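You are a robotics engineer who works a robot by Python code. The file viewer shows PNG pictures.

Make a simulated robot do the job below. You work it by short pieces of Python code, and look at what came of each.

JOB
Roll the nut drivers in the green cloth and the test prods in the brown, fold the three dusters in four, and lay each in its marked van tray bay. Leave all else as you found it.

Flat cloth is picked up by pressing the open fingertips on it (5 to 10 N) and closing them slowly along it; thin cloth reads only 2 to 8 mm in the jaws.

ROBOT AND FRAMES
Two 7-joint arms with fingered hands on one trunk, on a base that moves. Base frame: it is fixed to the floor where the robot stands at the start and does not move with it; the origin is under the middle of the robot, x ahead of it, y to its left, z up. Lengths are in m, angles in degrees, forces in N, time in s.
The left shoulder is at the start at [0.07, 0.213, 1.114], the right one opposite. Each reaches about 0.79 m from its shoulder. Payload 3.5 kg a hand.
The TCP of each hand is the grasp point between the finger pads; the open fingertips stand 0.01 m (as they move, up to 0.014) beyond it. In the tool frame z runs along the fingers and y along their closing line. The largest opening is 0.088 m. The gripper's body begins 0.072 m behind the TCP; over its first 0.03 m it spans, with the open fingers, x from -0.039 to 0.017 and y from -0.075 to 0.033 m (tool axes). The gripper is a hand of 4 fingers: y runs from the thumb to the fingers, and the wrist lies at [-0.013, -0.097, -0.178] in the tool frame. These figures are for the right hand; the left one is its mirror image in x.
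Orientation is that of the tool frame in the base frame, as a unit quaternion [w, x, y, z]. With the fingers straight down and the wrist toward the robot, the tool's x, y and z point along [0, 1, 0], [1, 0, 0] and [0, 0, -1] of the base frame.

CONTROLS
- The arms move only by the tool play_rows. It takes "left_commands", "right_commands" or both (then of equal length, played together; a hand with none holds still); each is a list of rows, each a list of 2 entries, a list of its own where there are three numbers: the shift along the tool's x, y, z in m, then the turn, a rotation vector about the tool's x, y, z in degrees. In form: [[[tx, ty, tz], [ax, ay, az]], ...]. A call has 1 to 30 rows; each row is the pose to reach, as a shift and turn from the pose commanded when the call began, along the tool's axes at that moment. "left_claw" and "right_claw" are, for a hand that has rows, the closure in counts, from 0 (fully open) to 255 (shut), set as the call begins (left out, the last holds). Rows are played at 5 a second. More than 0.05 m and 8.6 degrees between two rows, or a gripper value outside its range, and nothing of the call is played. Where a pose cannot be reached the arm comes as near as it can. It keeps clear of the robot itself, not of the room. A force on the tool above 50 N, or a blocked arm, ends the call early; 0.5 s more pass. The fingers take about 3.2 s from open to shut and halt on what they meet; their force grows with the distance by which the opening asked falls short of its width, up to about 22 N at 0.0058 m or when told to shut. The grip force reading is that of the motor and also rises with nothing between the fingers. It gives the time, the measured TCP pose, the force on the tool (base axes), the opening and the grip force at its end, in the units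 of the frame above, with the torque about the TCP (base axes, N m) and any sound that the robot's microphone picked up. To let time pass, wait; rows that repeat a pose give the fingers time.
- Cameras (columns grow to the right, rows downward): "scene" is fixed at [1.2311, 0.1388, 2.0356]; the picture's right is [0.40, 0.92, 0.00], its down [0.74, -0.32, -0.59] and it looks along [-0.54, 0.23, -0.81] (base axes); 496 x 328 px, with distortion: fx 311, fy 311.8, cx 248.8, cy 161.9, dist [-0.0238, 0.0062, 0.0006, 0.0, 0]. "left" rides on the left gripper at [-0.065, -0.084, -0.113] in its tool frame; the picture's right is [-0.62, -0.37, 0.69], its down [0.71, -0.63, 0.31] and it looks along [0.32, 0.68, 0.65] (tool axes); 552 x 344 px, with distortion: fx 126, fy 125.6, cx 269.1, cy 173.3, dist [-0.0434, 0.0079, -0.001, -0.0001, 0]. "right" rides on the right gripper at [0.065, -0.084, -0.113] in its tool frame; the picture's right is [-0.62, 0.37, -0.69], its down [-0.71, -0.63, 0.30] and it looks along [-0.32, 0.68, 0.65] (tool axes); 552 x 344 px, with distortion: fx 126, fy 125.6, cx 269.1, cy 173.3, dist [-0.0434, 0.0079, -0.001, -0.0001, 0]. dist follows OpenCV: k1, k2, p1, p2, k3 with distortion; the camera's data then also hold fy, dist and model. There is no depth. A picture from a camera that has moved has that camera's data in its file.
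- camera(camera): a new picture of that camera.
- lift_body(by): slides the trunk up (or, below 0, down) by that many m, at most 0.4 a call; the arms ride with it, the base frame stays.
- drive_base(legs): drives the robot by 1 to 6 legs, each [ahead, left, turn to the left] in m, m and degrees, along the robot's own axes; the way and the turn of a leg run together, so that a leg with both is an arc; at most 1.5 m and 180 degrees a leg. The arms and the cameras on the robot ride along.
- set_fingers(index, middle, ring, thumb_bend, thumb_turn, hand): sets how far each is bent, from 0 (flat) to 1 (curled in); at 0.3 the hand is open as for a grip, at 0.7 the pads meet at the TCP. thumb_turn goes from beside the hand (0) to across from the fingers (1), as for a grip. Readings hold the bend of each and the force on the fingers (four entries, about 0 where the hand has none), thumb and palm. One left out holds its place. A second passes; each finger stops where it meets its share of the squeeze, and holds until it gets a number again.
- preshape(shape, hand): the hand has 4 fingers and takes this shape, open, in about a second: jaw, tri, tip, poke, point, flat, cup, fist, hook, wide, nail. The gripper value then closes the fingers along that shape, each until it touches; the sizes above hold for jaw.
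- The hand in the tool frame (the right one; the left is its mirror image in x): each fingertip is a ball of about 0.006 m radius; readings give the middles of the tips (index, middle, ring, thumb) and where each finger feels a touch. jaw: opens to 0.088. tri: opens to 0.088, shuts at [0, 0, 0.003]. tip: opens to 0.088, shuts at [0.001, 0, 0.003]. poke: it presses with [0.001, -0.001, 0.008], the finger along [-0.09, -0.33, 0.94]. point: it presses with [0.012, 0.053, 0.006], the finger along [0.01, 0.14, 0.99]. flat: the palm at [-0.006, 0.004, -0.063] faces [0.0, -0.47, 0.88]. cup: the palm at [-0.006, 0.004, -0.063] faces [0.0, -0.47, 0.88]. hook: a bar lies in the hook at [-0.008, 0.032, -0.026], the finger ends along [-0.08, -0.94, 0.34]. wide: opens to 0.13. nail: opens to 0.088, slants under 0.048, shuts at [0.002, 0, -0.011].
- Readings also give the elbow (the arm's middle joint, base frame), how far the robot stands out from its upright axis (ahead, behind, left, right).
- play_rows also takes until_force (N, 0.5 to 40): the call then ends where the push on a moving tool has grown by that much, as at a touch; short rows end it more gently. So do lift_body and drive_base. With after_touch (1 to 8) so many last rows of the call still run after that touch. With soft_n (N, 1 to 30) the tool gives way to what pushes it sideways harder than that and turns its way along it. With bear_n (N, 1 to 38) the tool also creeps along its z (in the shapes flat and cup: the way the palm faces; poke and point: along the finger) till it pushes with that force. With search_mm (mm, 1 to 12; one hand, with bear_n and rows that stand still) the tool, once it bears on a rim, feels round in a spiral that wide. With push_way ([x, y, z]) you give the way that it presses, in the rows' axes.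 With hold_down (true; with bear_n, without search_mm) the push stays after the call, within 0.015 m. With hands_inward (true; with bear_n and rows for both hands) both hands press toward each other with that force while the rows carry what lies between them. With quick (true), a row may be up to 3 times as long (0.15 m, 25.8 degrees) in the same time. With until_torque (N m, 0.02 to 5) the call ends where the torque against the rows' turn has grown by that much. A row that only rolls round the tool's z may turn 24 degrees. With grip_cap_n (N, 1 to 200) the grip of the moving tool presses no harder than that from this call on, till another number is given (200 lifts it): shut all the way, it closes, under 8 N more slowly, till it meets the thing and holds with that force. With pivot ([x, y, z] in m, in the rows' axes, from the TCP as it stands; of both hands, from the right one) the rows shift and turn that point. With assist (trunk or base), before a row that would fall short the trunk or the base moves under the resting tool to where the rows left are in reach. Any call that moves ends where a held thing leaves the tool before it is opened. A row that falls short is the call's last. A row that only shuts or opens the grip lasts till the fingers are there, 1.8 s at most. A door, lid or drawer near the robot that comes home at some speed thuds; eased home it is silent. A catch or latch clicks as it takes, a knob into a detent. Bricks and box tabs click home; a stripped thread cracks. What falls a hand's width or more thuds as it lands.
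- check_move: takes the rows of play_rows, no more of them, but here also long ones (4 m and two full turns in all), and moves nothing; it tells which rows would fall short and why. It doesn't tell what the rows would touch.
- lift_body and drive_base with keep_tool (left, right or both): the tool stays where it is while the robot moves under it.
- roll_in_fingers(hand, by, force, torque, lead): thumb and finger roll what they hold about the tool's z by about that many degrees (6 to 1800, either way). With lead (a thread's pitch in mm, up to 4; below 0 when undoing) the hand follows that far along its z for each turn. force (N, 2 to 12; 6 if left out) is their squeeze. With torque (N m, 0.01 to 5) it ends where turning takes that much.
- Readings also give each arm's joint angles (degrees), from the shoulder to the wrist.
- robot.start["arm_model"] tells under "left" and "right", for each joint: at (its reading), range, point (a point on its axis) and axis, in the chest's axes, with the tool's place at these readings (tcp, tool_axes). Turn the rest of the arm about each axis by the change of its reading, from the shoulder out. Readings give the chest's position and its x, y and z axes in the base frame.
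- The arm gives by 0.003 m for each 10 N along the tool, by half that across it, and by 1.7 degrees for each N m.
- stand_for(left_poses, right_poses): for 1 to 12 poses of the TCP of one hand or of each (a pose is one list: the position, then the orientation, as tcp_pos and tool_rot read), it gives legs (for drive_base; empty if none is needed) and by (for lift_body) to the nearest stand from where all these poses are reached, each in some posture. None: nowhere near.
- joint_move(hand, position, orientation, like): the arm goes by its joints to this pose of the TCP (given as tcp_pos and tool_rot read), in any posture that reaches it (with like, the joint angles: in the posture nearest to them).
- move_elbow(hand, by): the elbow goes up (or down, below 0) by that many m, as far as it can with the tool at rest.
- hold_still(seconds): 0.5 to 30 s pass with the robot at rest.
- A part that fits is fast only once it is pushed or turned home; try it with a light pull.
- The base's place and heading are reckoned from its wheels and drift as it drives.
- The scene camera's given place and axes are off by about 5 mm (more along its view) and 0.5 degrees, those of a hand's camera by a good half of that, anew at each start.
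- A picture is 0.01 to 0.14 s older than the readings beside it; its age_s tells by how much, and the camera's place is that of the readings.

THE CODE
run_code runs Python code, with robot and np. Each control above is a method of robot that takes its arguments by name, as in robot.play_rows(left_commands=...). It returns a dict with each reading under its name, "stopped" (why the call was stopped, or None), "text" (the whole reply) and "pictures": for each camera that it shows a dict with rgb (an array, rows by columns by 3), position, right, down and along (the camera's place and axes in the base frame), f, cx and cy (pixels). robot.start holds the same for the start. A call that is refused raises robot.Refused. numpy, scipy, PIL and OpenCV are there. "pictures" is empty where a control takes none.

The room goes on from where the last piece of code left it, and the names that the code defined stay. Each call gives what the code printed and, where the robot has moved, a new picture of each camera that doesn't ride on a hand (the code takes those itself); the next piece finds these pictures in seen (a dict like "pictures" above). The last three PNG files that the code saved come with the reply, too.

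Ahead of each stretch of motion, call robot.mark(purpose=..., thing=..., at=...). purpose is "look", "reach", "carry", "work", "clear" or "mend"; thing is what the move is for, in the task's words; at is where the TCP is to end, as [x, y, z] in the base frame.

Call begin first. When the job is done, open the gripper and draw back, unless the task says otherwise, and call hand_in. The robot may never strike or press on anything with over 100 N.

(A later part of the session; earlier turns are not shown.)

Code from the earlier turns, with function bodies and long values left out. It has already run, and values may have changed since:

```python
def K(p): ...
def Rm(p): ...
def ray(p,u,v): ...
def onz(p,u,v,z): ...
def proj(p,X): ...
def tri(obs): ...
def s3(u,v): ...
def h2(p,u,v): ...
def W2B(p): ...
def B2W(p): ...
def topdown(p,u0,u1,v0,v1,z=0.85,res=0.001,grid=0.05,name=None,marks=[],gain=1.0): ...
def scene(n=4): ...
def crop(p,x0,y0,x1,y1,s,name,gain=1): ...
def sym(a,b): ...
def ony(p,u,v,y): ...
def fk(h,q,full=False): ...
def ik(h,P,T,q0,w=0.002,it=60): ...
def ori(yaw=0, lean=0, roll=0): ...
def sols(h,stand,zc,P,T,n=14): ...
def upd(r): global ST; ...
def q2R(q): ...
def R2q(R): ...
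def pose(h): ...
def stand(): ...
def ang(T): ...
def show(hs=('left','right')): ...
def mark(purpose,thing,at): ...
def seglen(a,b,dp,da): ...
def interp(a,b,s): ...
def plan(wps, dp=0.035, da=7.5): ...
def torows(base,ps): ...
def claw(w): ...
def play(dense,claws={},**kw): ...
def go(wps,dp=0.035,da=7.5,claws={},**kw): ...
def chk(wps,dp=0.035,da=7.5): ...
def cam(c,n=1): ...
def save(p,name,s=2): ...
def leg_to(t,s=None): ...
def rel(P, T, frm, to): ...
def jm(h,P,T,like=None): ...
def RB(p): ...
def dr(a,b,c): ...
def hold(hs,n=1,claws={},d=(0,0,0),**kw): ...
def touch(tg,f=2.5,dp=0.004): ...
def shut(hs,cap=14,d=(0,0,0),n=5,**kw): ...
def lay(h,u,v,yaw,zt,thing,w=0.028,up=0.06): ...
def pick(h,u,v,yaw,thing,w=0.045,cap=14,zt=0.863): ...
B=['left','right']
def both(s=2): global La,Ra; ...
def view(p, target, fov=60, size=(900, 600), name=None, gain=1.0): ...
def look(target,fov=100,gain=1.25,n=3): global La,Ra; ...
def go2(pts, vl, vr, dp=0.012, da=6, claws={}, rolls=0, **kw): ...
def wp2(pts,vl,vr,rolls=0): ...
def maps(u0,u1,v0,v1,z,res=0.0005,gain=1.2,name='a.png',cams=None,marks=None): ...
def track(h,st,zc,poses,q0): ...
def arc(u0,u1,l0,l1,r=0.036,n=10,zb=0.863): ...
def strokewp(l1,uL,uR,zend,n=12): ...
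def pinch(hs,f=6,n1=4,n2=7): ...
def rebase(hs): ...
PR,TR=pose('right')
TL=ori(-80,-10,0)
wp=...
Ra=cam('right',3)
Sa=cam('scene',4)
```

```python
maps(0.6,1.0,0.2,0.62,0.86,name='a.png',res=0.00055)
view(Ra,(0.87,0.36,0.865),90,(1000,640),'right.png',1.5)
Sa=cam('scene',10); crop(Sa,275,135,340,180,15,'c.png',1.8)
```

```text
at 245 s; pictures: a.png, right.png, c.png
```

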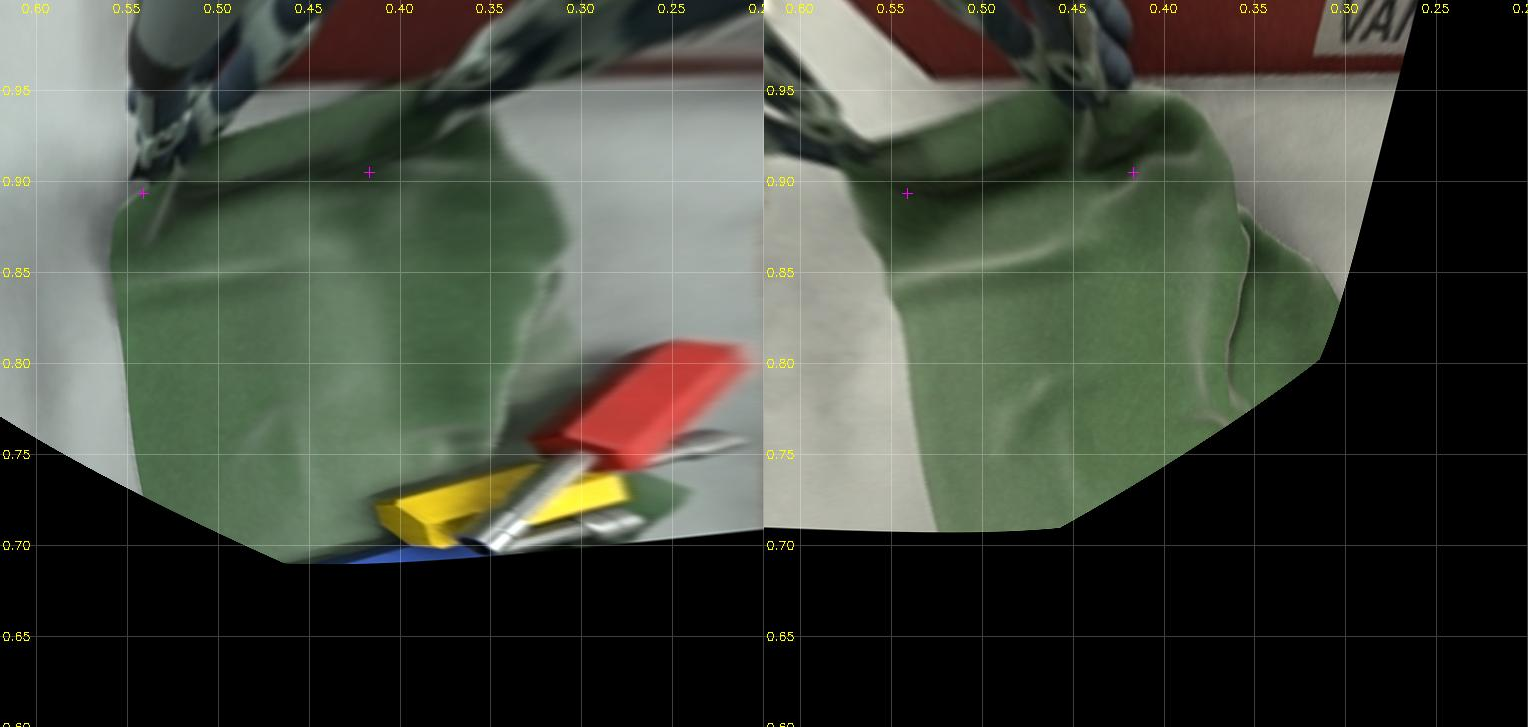

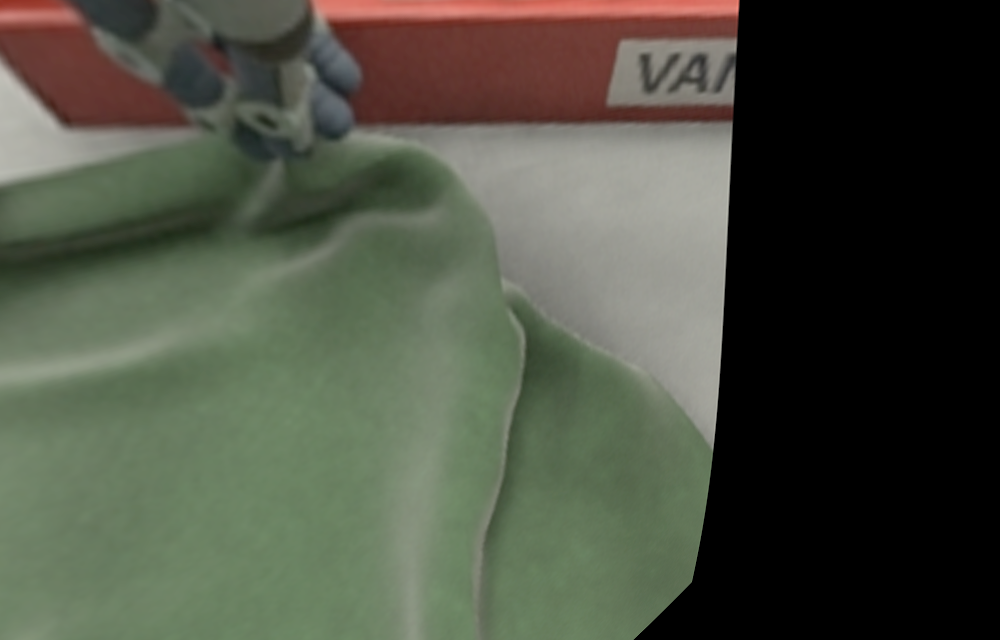

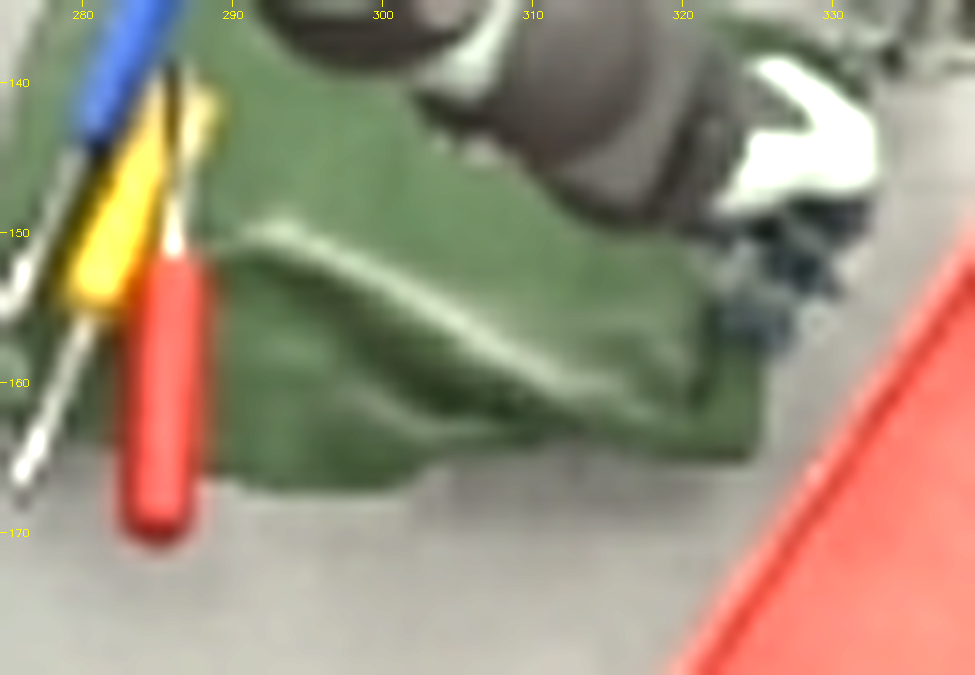

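```python
PL,TL=pose('left')
go({'left':[((0.895,0.545,0.868),TL)],'right':[((0.905,0.418,0.875),ori(70,-3,-8))]},dp=0.008)
hold(['right'],3,{'right':claw(0.03)})
go({'right':[((0.90,0.41,0.91),ori(65,0,-4)),((0.86,0.30,0.93),ori(20,0,0))]},dp=0.02); show()
La=cam('left',3);Ra=cam('right',3)
maps(0.65,1.0,0.2,0.62,0.858,name='a.png',res=0.00055)
Sa=cam('scene',10); crop(Sa,265,125,345,185,12,'c.png',1.7)
```

```text
t 250.2 stand [0.321 0.445 0.5  ] chest z 1.2147 stopped None
  left [0.8948 0.5447 0.8683] [-62.4  -4.6   0.3] F [ 0.2 -0.1  0.2] w 0.0 gf 19.8 ff [0.0, 0.0, 0.1, 0.0, 0.1, 0.1] el [0.67 0.77 1.24] q [100.  23.  35.  78.  -3. -16. -81.]
  right [0.8596 0.2991 0.9304] [19.8 -0.3 -0. ] F [0.1 0.2 0.1] w 0.029 gf 0.1 ff [0.1, 0.1, 0.0, 0.0, 0.1, 0.1] el [0.64 0.14 1.35] q [124.  23.  23. 109.  12.  16. -34.]
at 250 s; pictures: scene, a.png, c.png
```

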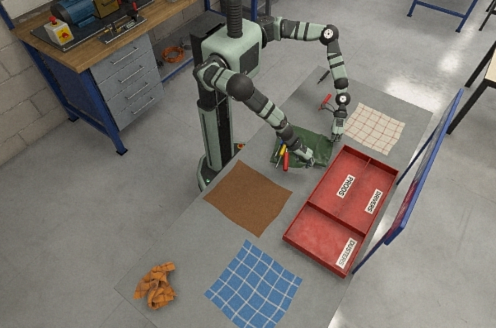

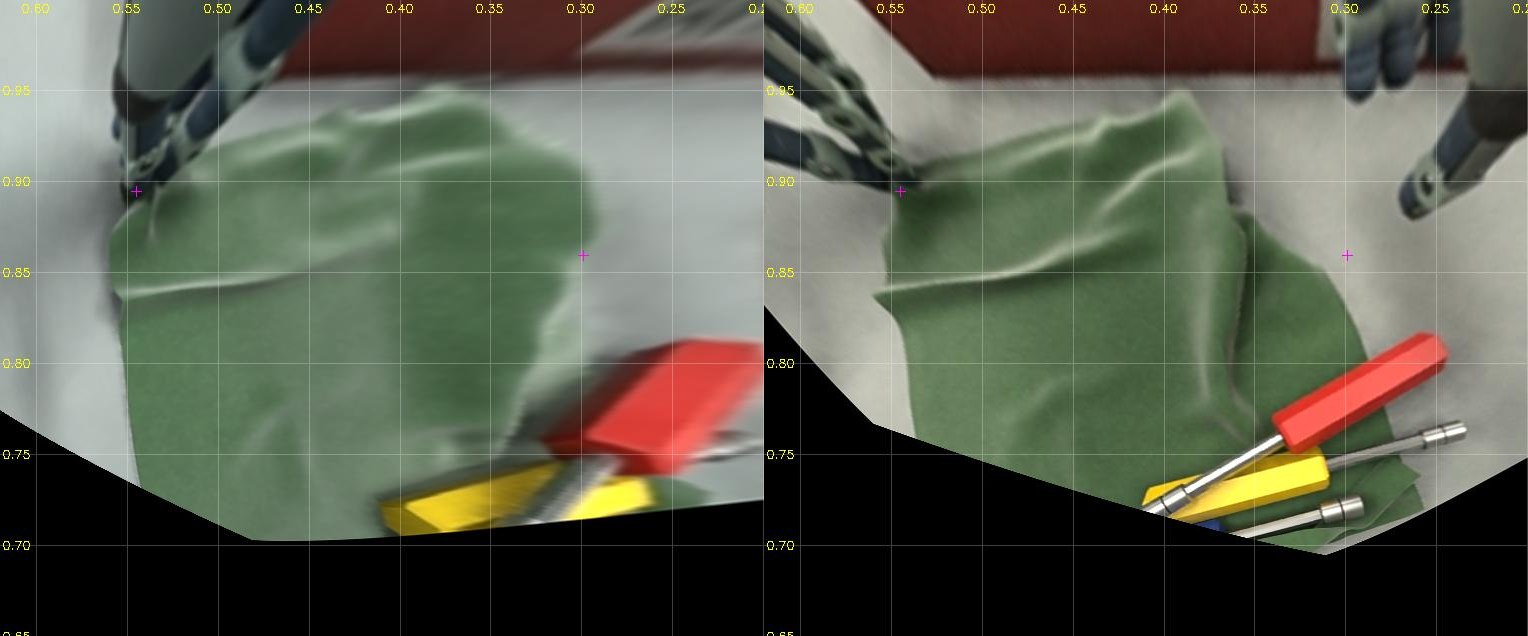

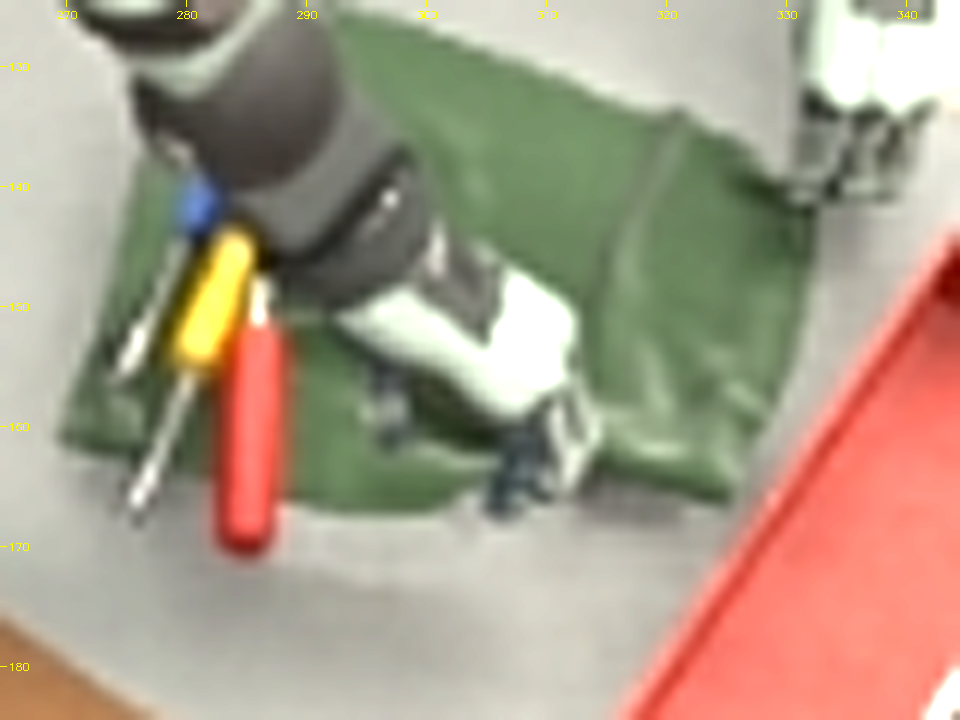

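```python
def pinch_at(tg,w=0.024,f=6,zs=0.866):
    # tg: {hand:(u,v,T)}
    go({h:[((u,v,zs+0.03),T),((u,v,zs+0.01),T),((u,v,zs),T)] for h,(u,v,T) in tg.items()},dp=[0.025,0.015,0.01],da=8,claws={h:claw(w) for h in tg})
    pinch(list(tg),f=f)
pinch_at({'right':(0.852,0.329,ori(45,0,0))},w=0.022); show()
go({'right':[((0.855,0.325,0.88),ori(45,0,0)),((0.86,0.25,0.89),ori(25,0,0))]},dp=0.01); show()
La=cam('left',3);Ra=cam('right',3)
maps(0.65,1.0,0.2,0.62,0.858,name='a.png',res=0.00055)
Sa=cam('scene',10); crop(Sa,265,125,345,195,12,'c.png',1.5)
```

```text
t 256.2 stand [0.321 0.445 0.5  ] chest z 1.2142 stopped None
  left [0.8946 0.5448 0.8684] [-62.4  -4.6   0.3] F [ 0.1 -0.2  0.3] w 0.0 gf 20.1 ff [0.0, 0.0, 0.0, 0.0, 0.0, 0.0] el [0.67 0.77 1.24] q [100.  23.  35.  78.  -3. -16. -81.]
  right [0.8525 0.3296 0.8631] [45.1  0.2  0.1] F [ 0.3 -0.5  5.7] w 0.0 gf 20.3 ff [0.0, 0.0, 0.0, 0.0, 0.1, 0.1] el [0.66 0.14 1.29] q [110.  21.  21.  97.  -5.   5. -61.]
t 258.6 stand [0.321 0.445 0.5  ] chest z 1.2142 stopped None
  left [0.8947 0.5439 0.8684] [-62.4  -4.6   0.2] F [-0.4 -2.   0.4] w 0.0 gf 19.6 ff [0.0, 0.0, 0.0, 0.0, 0.1, 0.1] el [0.67 0.77 1.24] q [100.  23.  35.  78.  -3. -16. -81.]
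  right [0.8595 0.2501 0.8866] [25.1 -0.1 -0.1] F [-0.   1.9 -0.6] w 0.0 gf 20.2 ff [0.1, 0.0, 0.1, 0.0, 0.1, 0.0] el [0.64 0.1  1.31] q [118.  30.  17. 104.   1.  13. -50.]
at 259 s; pictures: scene, a.png, c.png
```

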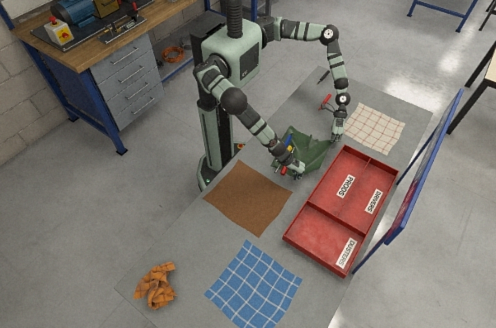

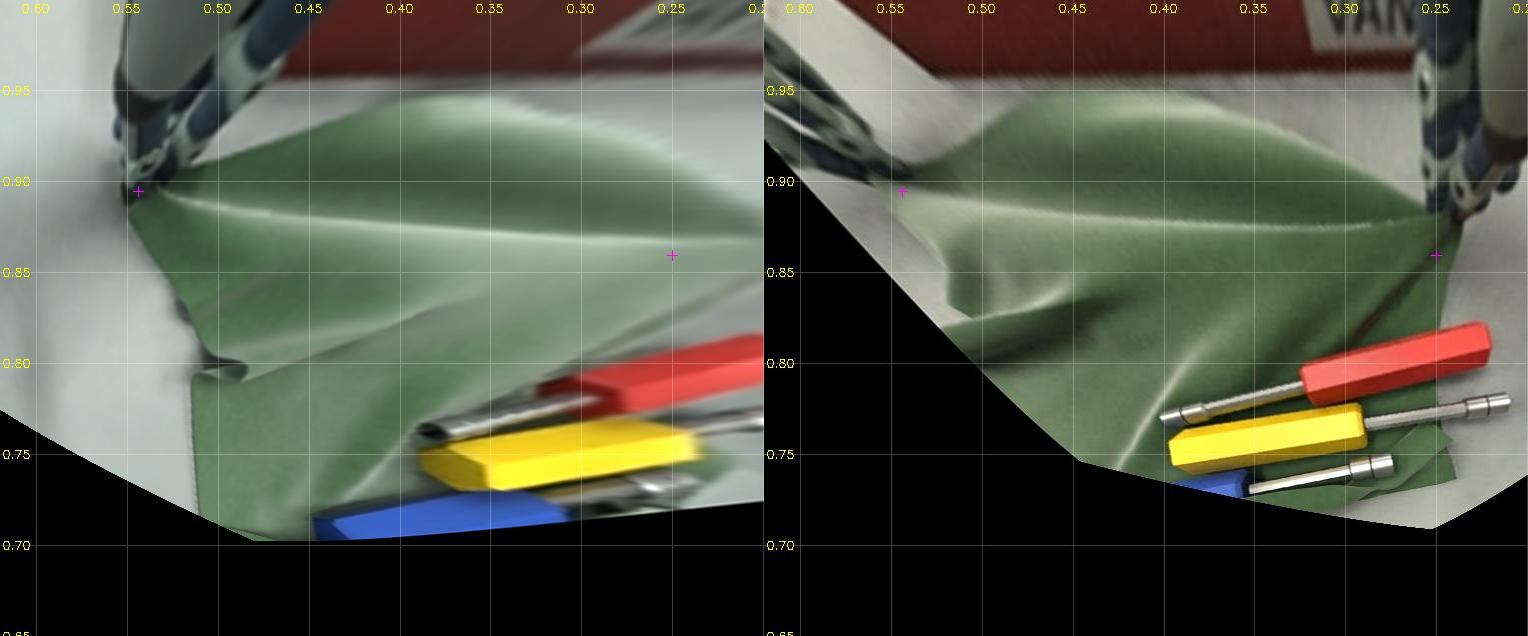

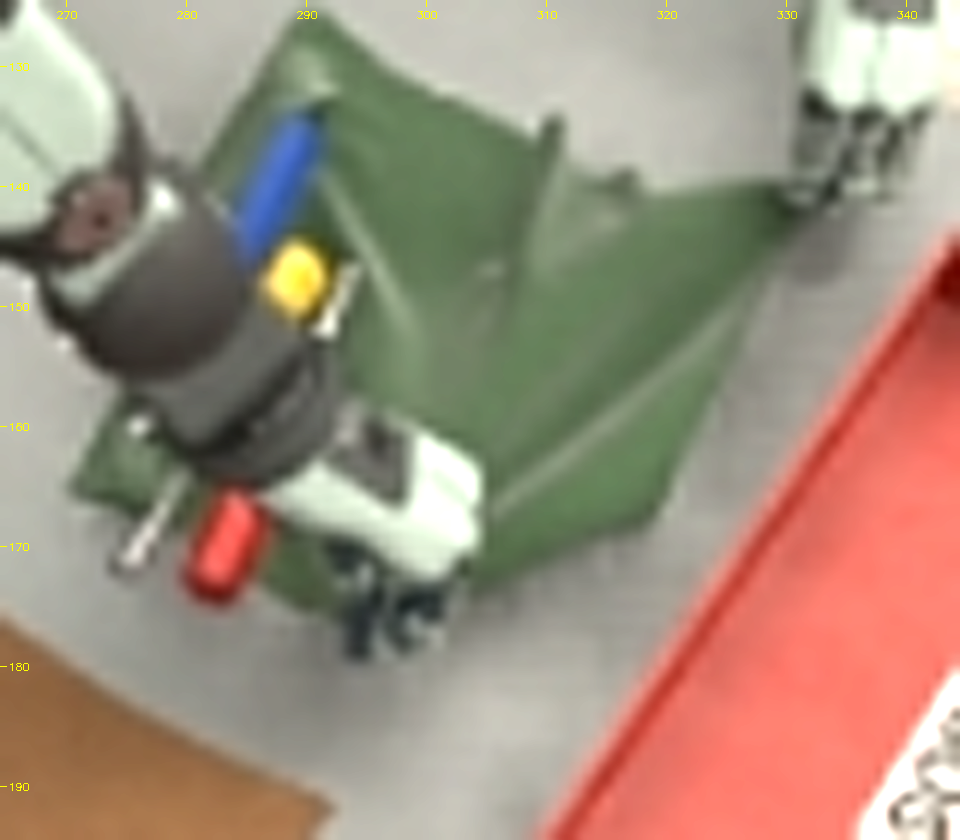

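```python
go({'left':[((0.88,0.54,0.93),TL)],'right':[((0.845,0.275,0.985),ori(25,0,0))]},dp=0.012); show()
La=cam('left',3);Ra=cam('right',3)
Sa=cam('scene',10); crop(Sa,265,115,345,195,12,'c.png',1.5)
maps(0.65,1.0,0.2,0.62,0.858,name='a.png',res=0.00055)
```

```text
t 261.0 stand [0.321 0.445 0.5  ] chest z 1.2148 stopped None
  left [0.8798 0.5405 0.9303] [-62.4  -4.6   0.3] F [-0.2 -0.3 -0.1] w 0.0 gf 19.8 ff [0.0, 0.0, 0.1, 0.1, 0.0, 0.0] el [0.65 0.78 1.29] q [110.  26.  37.  89.   3. -15. -79.]
  right [0.845  0.2746 0.9852] [24.7  0.1  0.2] F [-0.1 -0.  -0.8] w 0.0 gf 20.0 ff [0.1, 0.1, 0.0, 0.1, 0.0, 0.0] el [0.6  0.11 1.38] q [135.  29.  20. 114.  12.   7. -41.]
at 262 s; pictures: scene, c.png, a.png
```

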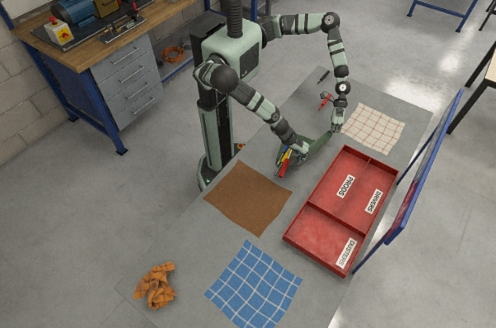

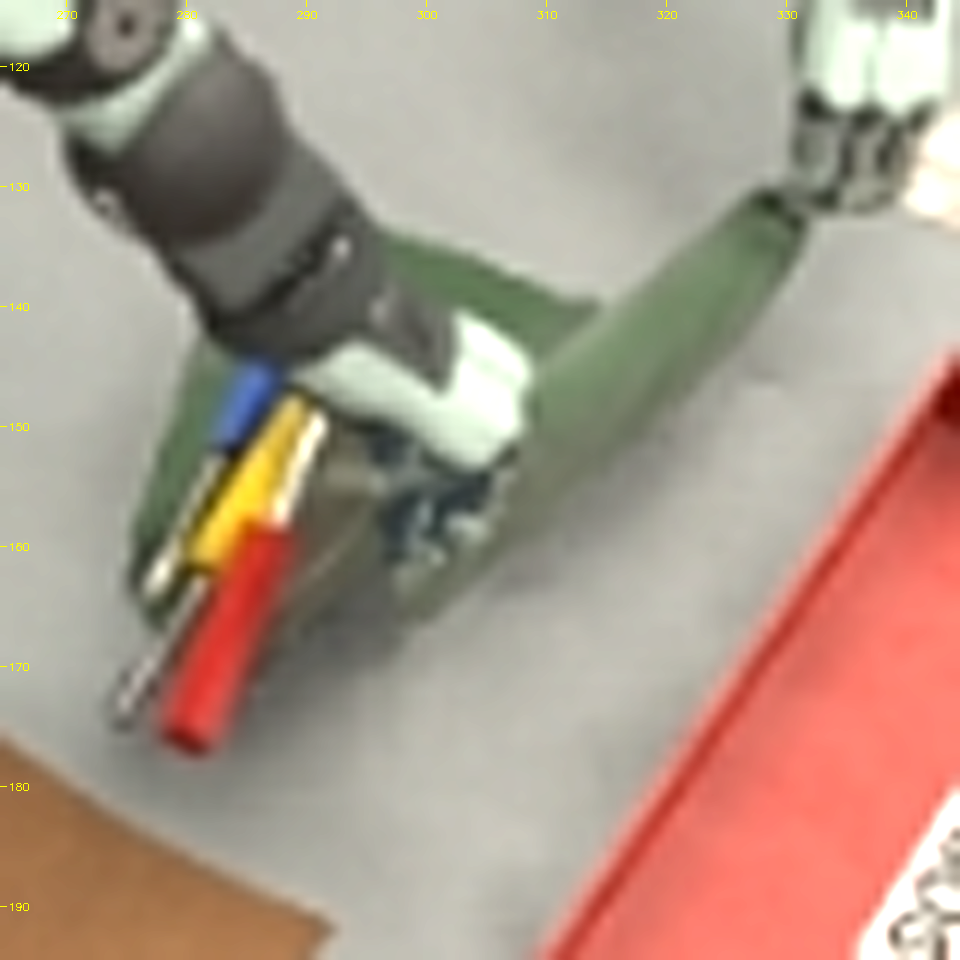

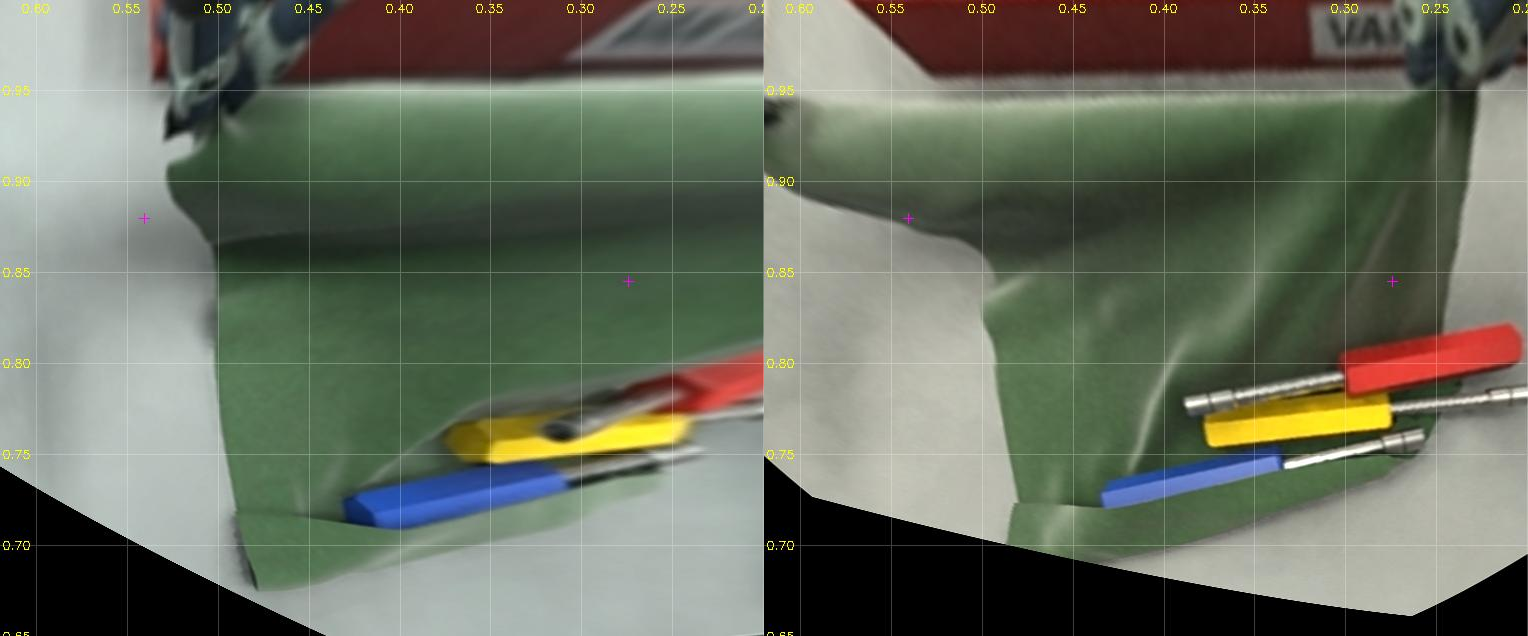

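```python
go({'left':[((0.85,0.54,0.925),TL),((0.83,0.545,0.90),TL)],'right':[((0.775,0.29,0.965),ori(20,0,0)),((0.725,0.305,0.92),ori(15,0,0))]},dp=0.012); show()
La=cam('left',3);Ra=cam('right',3)
Sa=cam('scene',10); crop(Sa,255,115,345,195,11,'c.png',1.5)
maps(0.6,1.0,0.15,0.6,0.858,name='a.png',res=0.00055)
```

```text
t 265.0 stand [0.321 0.445 0.5  ] chest z 1.2149 stopped None
  left [0.8303 0.5453 0.8997] [-62.1  -5.    0.2] F [-0.2 -0.3  0.1] w 0.0 gf 19.7 ff [0.1, 0.0, 0.0, 0.0, 0.1, 0.0] el [0.64 0.8  1.28] q [109.  30.  34. 100.   0.  -5. -82.]
  right [0.725  0.3048 0.9203] [15.2  0.3 -0.1] F [ 0.3 -0.2 -0.1] w 0.0 gf 19.8 ff [0.0, 0.0, 0.0, 0.1, 0.0, 0.0] el [0.63 0.14 1.37] q [128.  21.  21. 138.  18.  41. -19.]
at 265 s; pictures: scene, c.png, a.png
```

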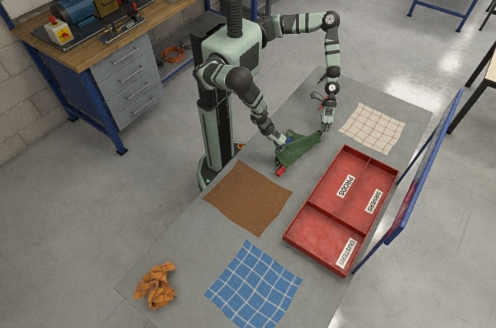

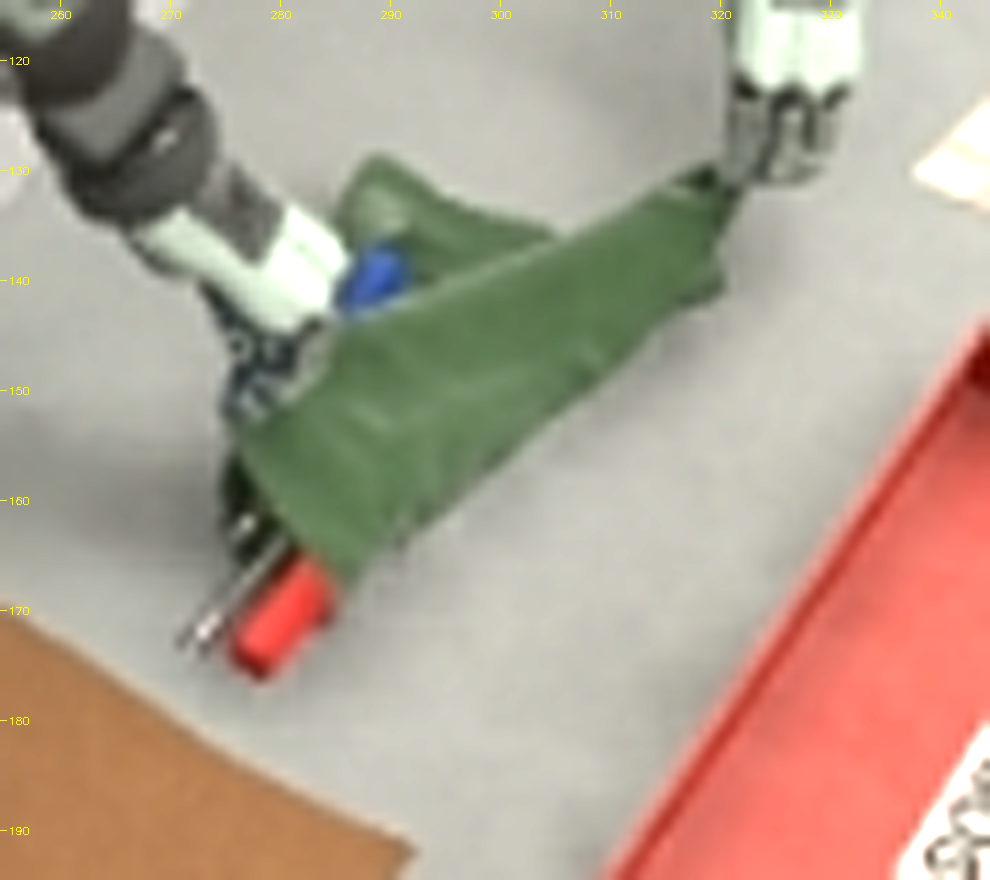

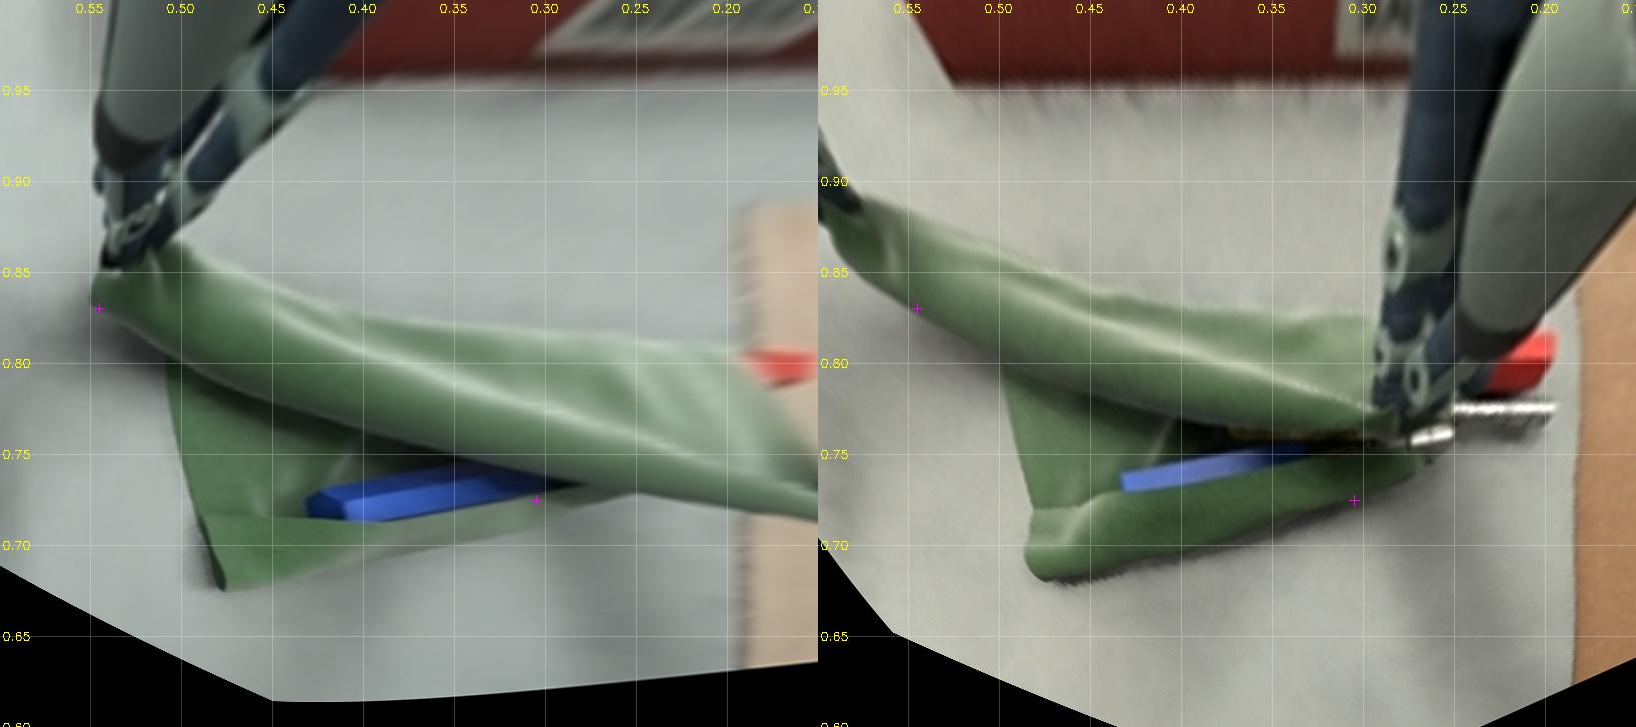

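```python
go({'left':[((0.86,0.54,0.885),TL),((0.88,0.535,0.868),TL)],'right':[((0.765,0.295,0.925),ori(15,0,0)),((0.80,0.285,0.915),ori(15,0,0))]},dp=0.01); show()
Sa=cam('scene',10); crop(Sa,255,115,345,195,11,'c.png',1.5)
La=cam('left',3);Ra=cam('right',3)
maps(0.6,1.0,0.15,0.6,0.858,name='a.png',res=0.00055)
```

```text
t 267.4 stand [0.321 0.445 0.5  ] chest z 1.215 stopped None
  left [0.8799 0.5341 0.8674] [-62.7  -4.8   0.1] F [ 0.1 -0.2  0.4] w 0.0 gf 20.2 ff [0.0, 0.0, 0.1, 0.0, 0.1, 0.0] el [0.66 0.77 1.24] q [100.  23.  36.  82.  -2. -12. -81.]
  right [0.8001 0.2844 0.9147] [15.3 -0.1  0.1] F [-0.2  0.   0.2] w 0.0 gf 20.0 ff [0.0, 0.0, 0.0, 0.0, 0.0, 0.1] el [0.63 0.12 1.35] q [126.  25.  20. 122.  13.  28. -30.]
at 268 s; pictures: scene, c.png, a.png
```

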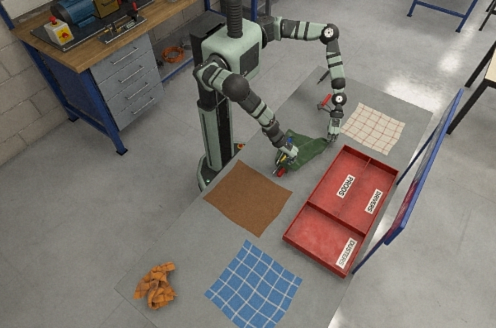

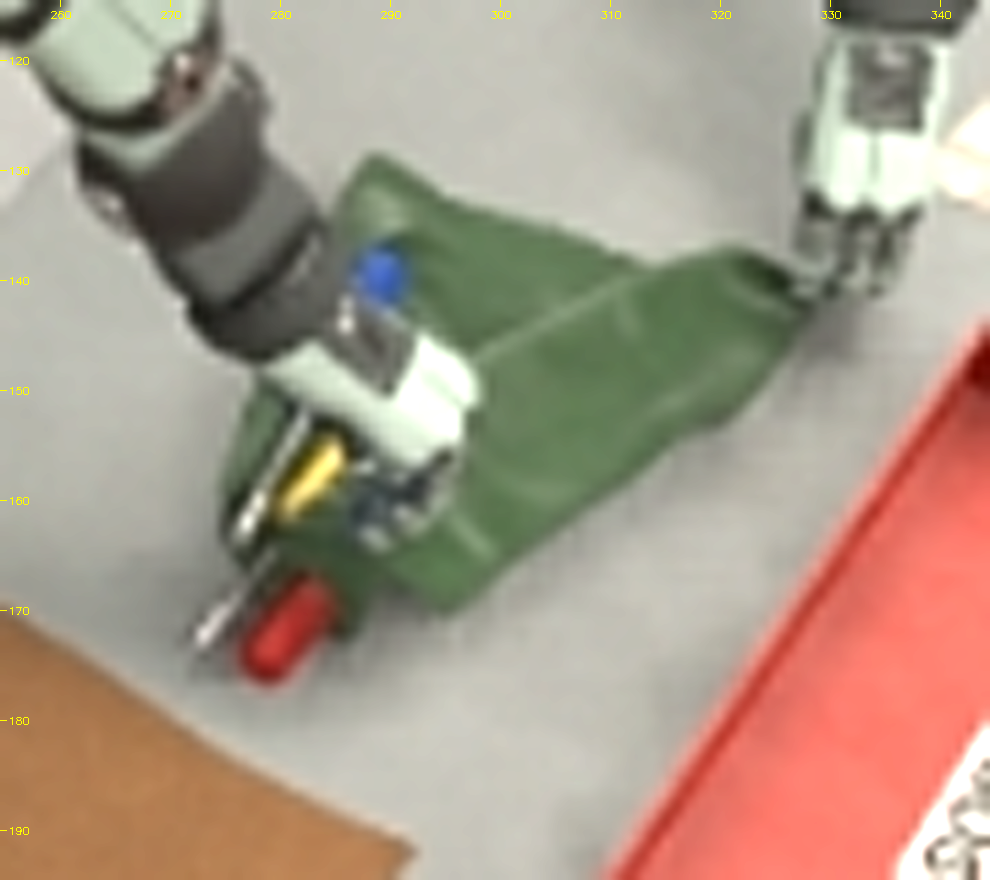

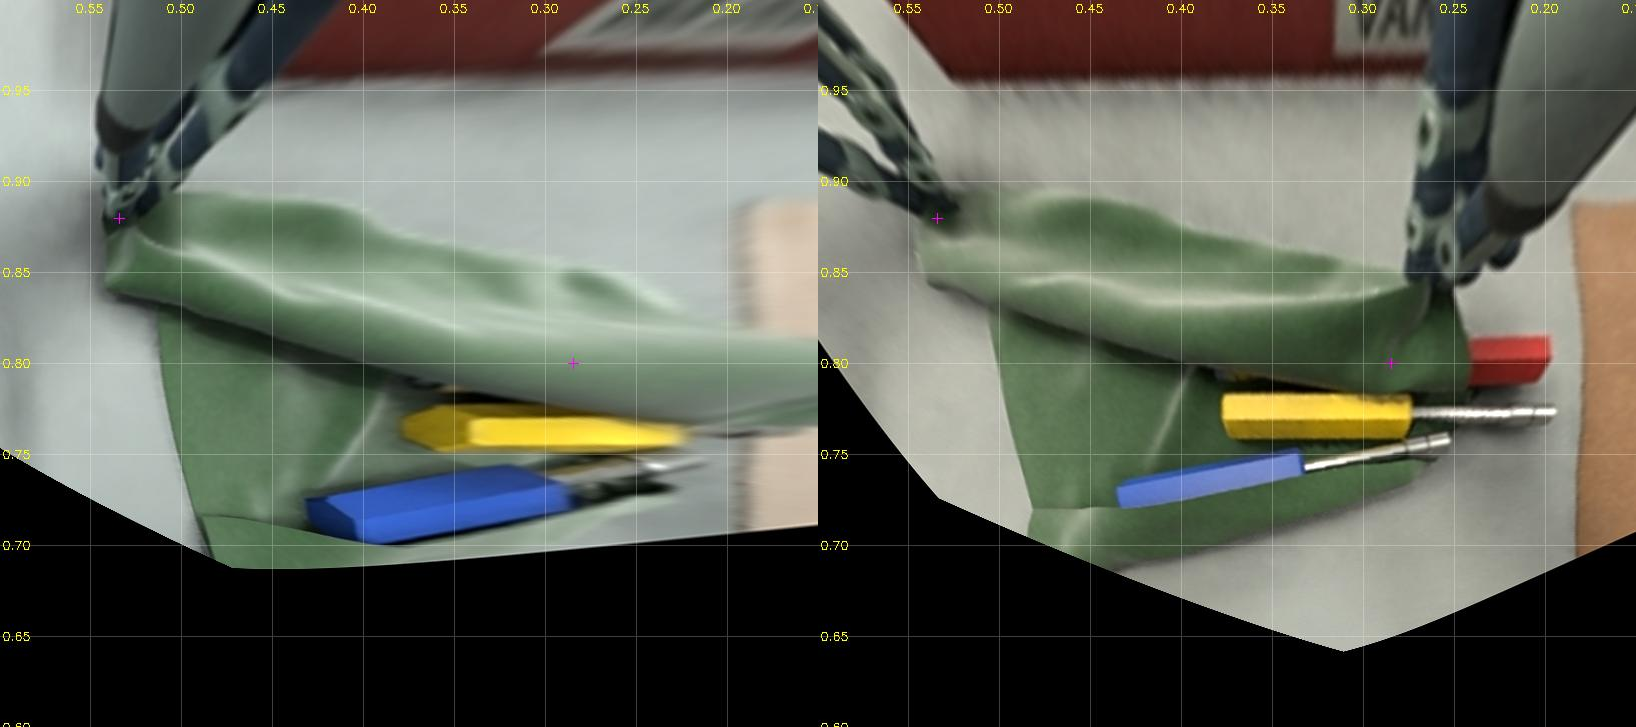

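```python
go({'right':[((0.828,0.28,0.895),ori(15,0,0))]},dp=0.01)
hold(B,3,{h:claw(0.024) for h in B})
wp={'left':[((0.878,0.537,0.90),TL),((0.72,0.49,0.925),ori(0,0,0))],'right':[((0.828,0.275,0.925),ori(15,0,0)),((0.745,0.29,0.925),ori(15,0,0))]}
go(wp,dp=[0.015,0.025],da=8); show()
La=cam('left',3);Ra=cam('right',3)
Sa=cam('scene',10); crop(Sa,255,115,345,195,11,'c.png',1.5)
maps(0.62,0.95,0.17,0.58,0.858,name='a.png',res=0.0005,gain=1.4)
view(Ra,(0.745,0.30,0.86),70,(1000,640),'right.png',1.5)
```

```text
t 273.0 stand [0.321 0.445 0.5  ] chest z 1.2145 stopped None
  left [0.7203 0.4891 0.9254] [ 0.  -0.   0.2] F [ 0.1 -0.1  0.1] w 0.0228 gf 0.0 ff [0.0, 0.0, 0.1, 0.0, 0.0, 0.1] el [0.66 0.63 1.33] q [116.  -3.  53. 127.  66.  30.  37.]
  right [0.7456 0.2896 0.9253] [15.2  0.1  0.1] F [ 0.4 -0.  -0.1] w 0.0254 gf 0.0 ff [0.0, 0.1, 0.0, 0.1, 0.0, 0.0] el [0.62 0.12 1.36] q [129.  26.  20. 134.  16.  36. -26.]
at 273 s; pictures: scene, c.png, a.png, right.png
```

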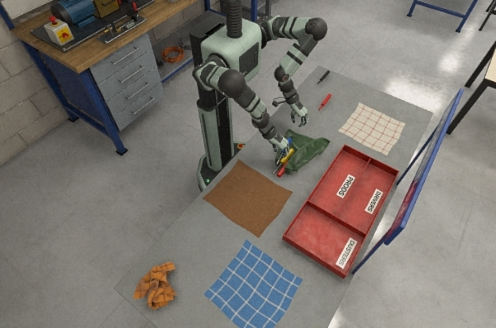

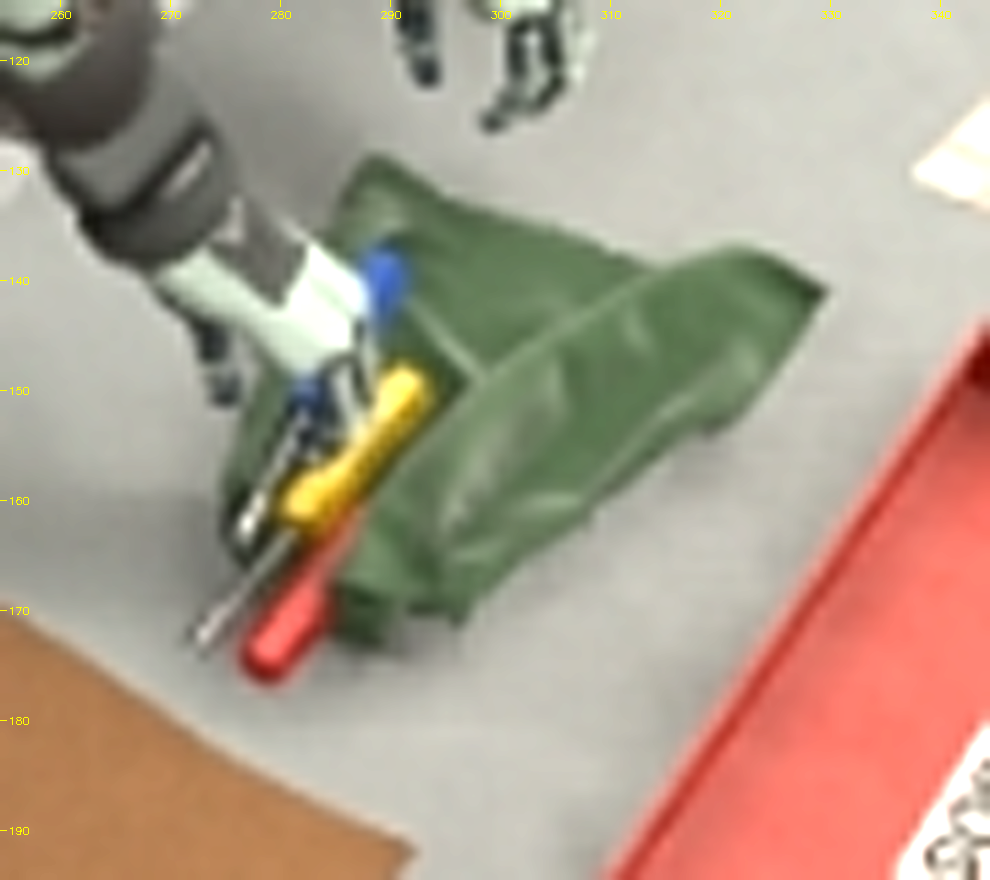

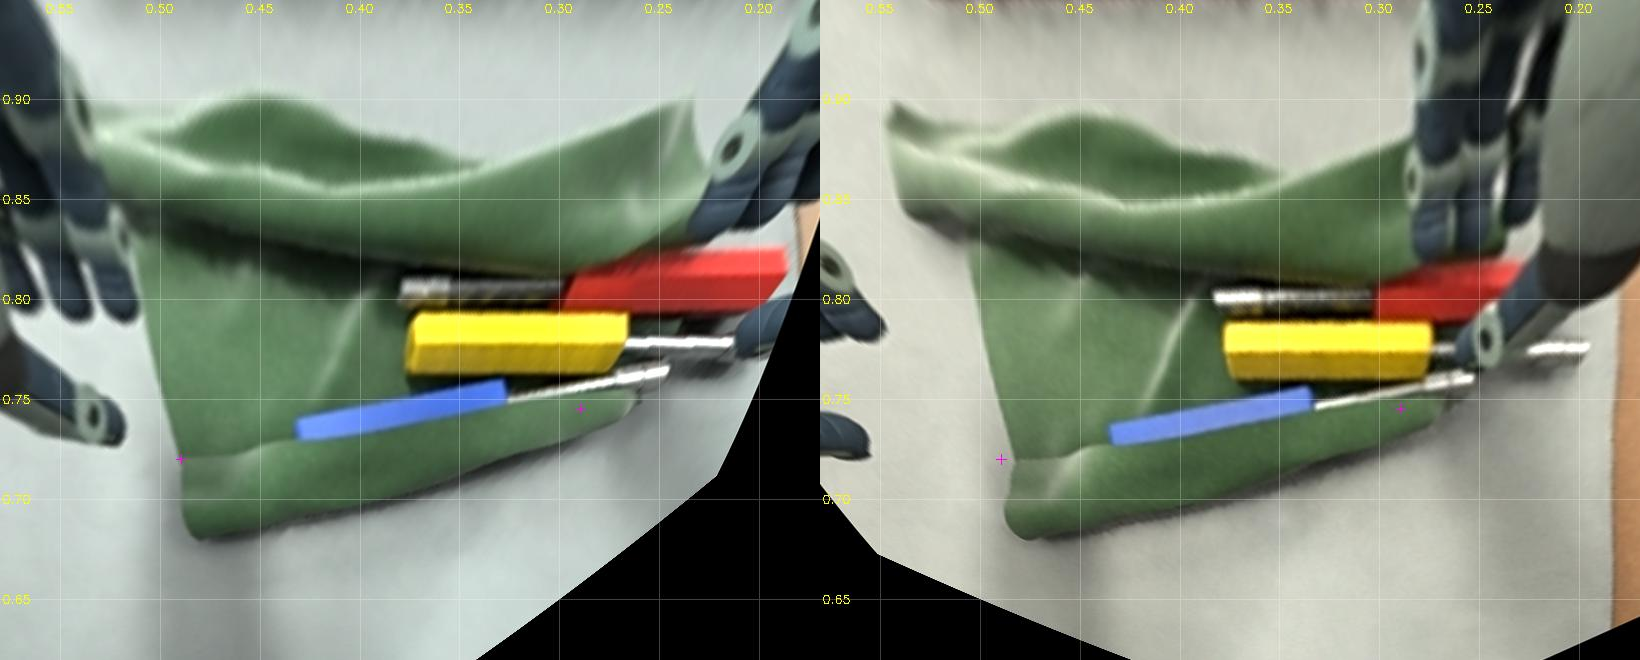

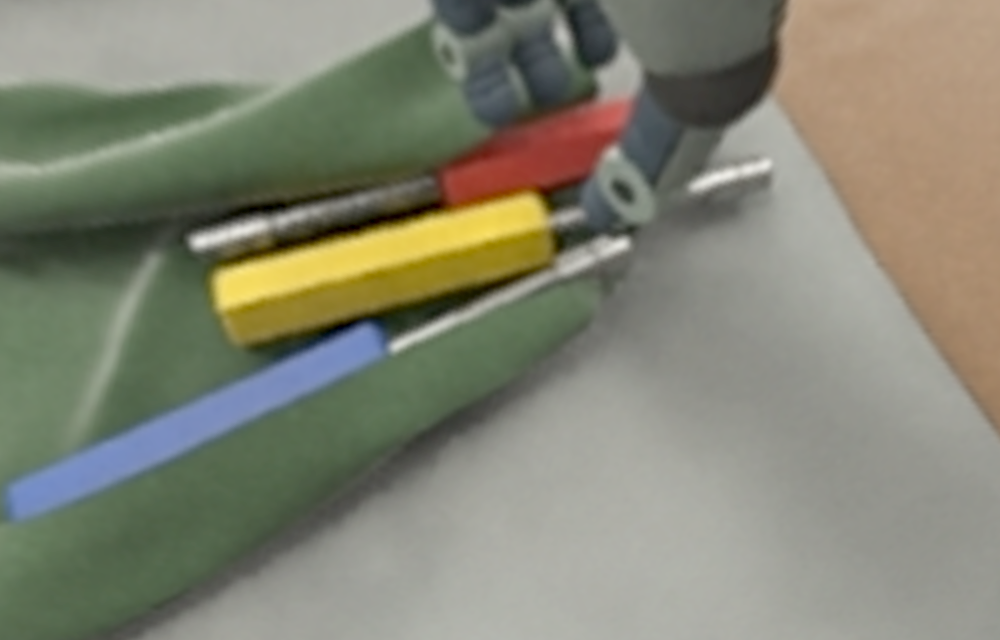

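```python
for q in [(296,171),(329.5,141),(305,163),(320,153),(288,173)]: print(q,(B2W(onz(Sa,*q,0.856))+[0.008,0.018,0]).round(3))
wp={'left':[((0.875,0.525,0.93),ori(-60,0,0))],'right':[((0.875,0.28,0.93),ori(60,0,0))]}
go(wp,dp=0.025,da=8); show()
La=cam('left',3);Ra=cam('right',3)
Sa=cam('scene',10); crop(Sa,265,125,345,190,12,'c.png',1.7)
maps(0.72,0.98,0.18,0.6,0.857,name='a.png',res=0.0005,gain=1.4)
view(Ra,(0.84,0.28,0.865),70,(1000,640),'right.png',1.5)
```

```text
(296, 171) [0.844 0.282 0.856]
(329.5, 141) [0.889 0.533 0.856]
(305, 163) [0.855 0.346 0.856]
(320, 153) [0.885 0.439 0.856]
(288, 173) [0.819 0.251 0.856]
t 275.6 stand [0.321 0.445 0.5  ] chest z 1.215 stopped None
  left [0.8752 0.5256 0.9293] [-60.   -0.1  -0.3] F [-0.1 -0.3  0.2] w 0.0228 gf 0.2 ff [0.0, 0.0, 0.1, 0.0, 0.1, 0.0] el [0.66 0.77 1.29] q [110.  24.  42.  89.  12. -13. -76.]
  right [0.8748 0.2808 0.9298] [59.7 -0.3  0.2] F [-0.1 -0.1 -0.3] w 0.0254 gf 0.1 ff [0.0, 0.0, 0.1, 0.1, 0.0, 0.1] el [0.64 0.11 1.32] q [119.  28.  18.  91.  -8. -19. -74.]
at 276 s; pictures: scene, c.png, a.png, right.png
```

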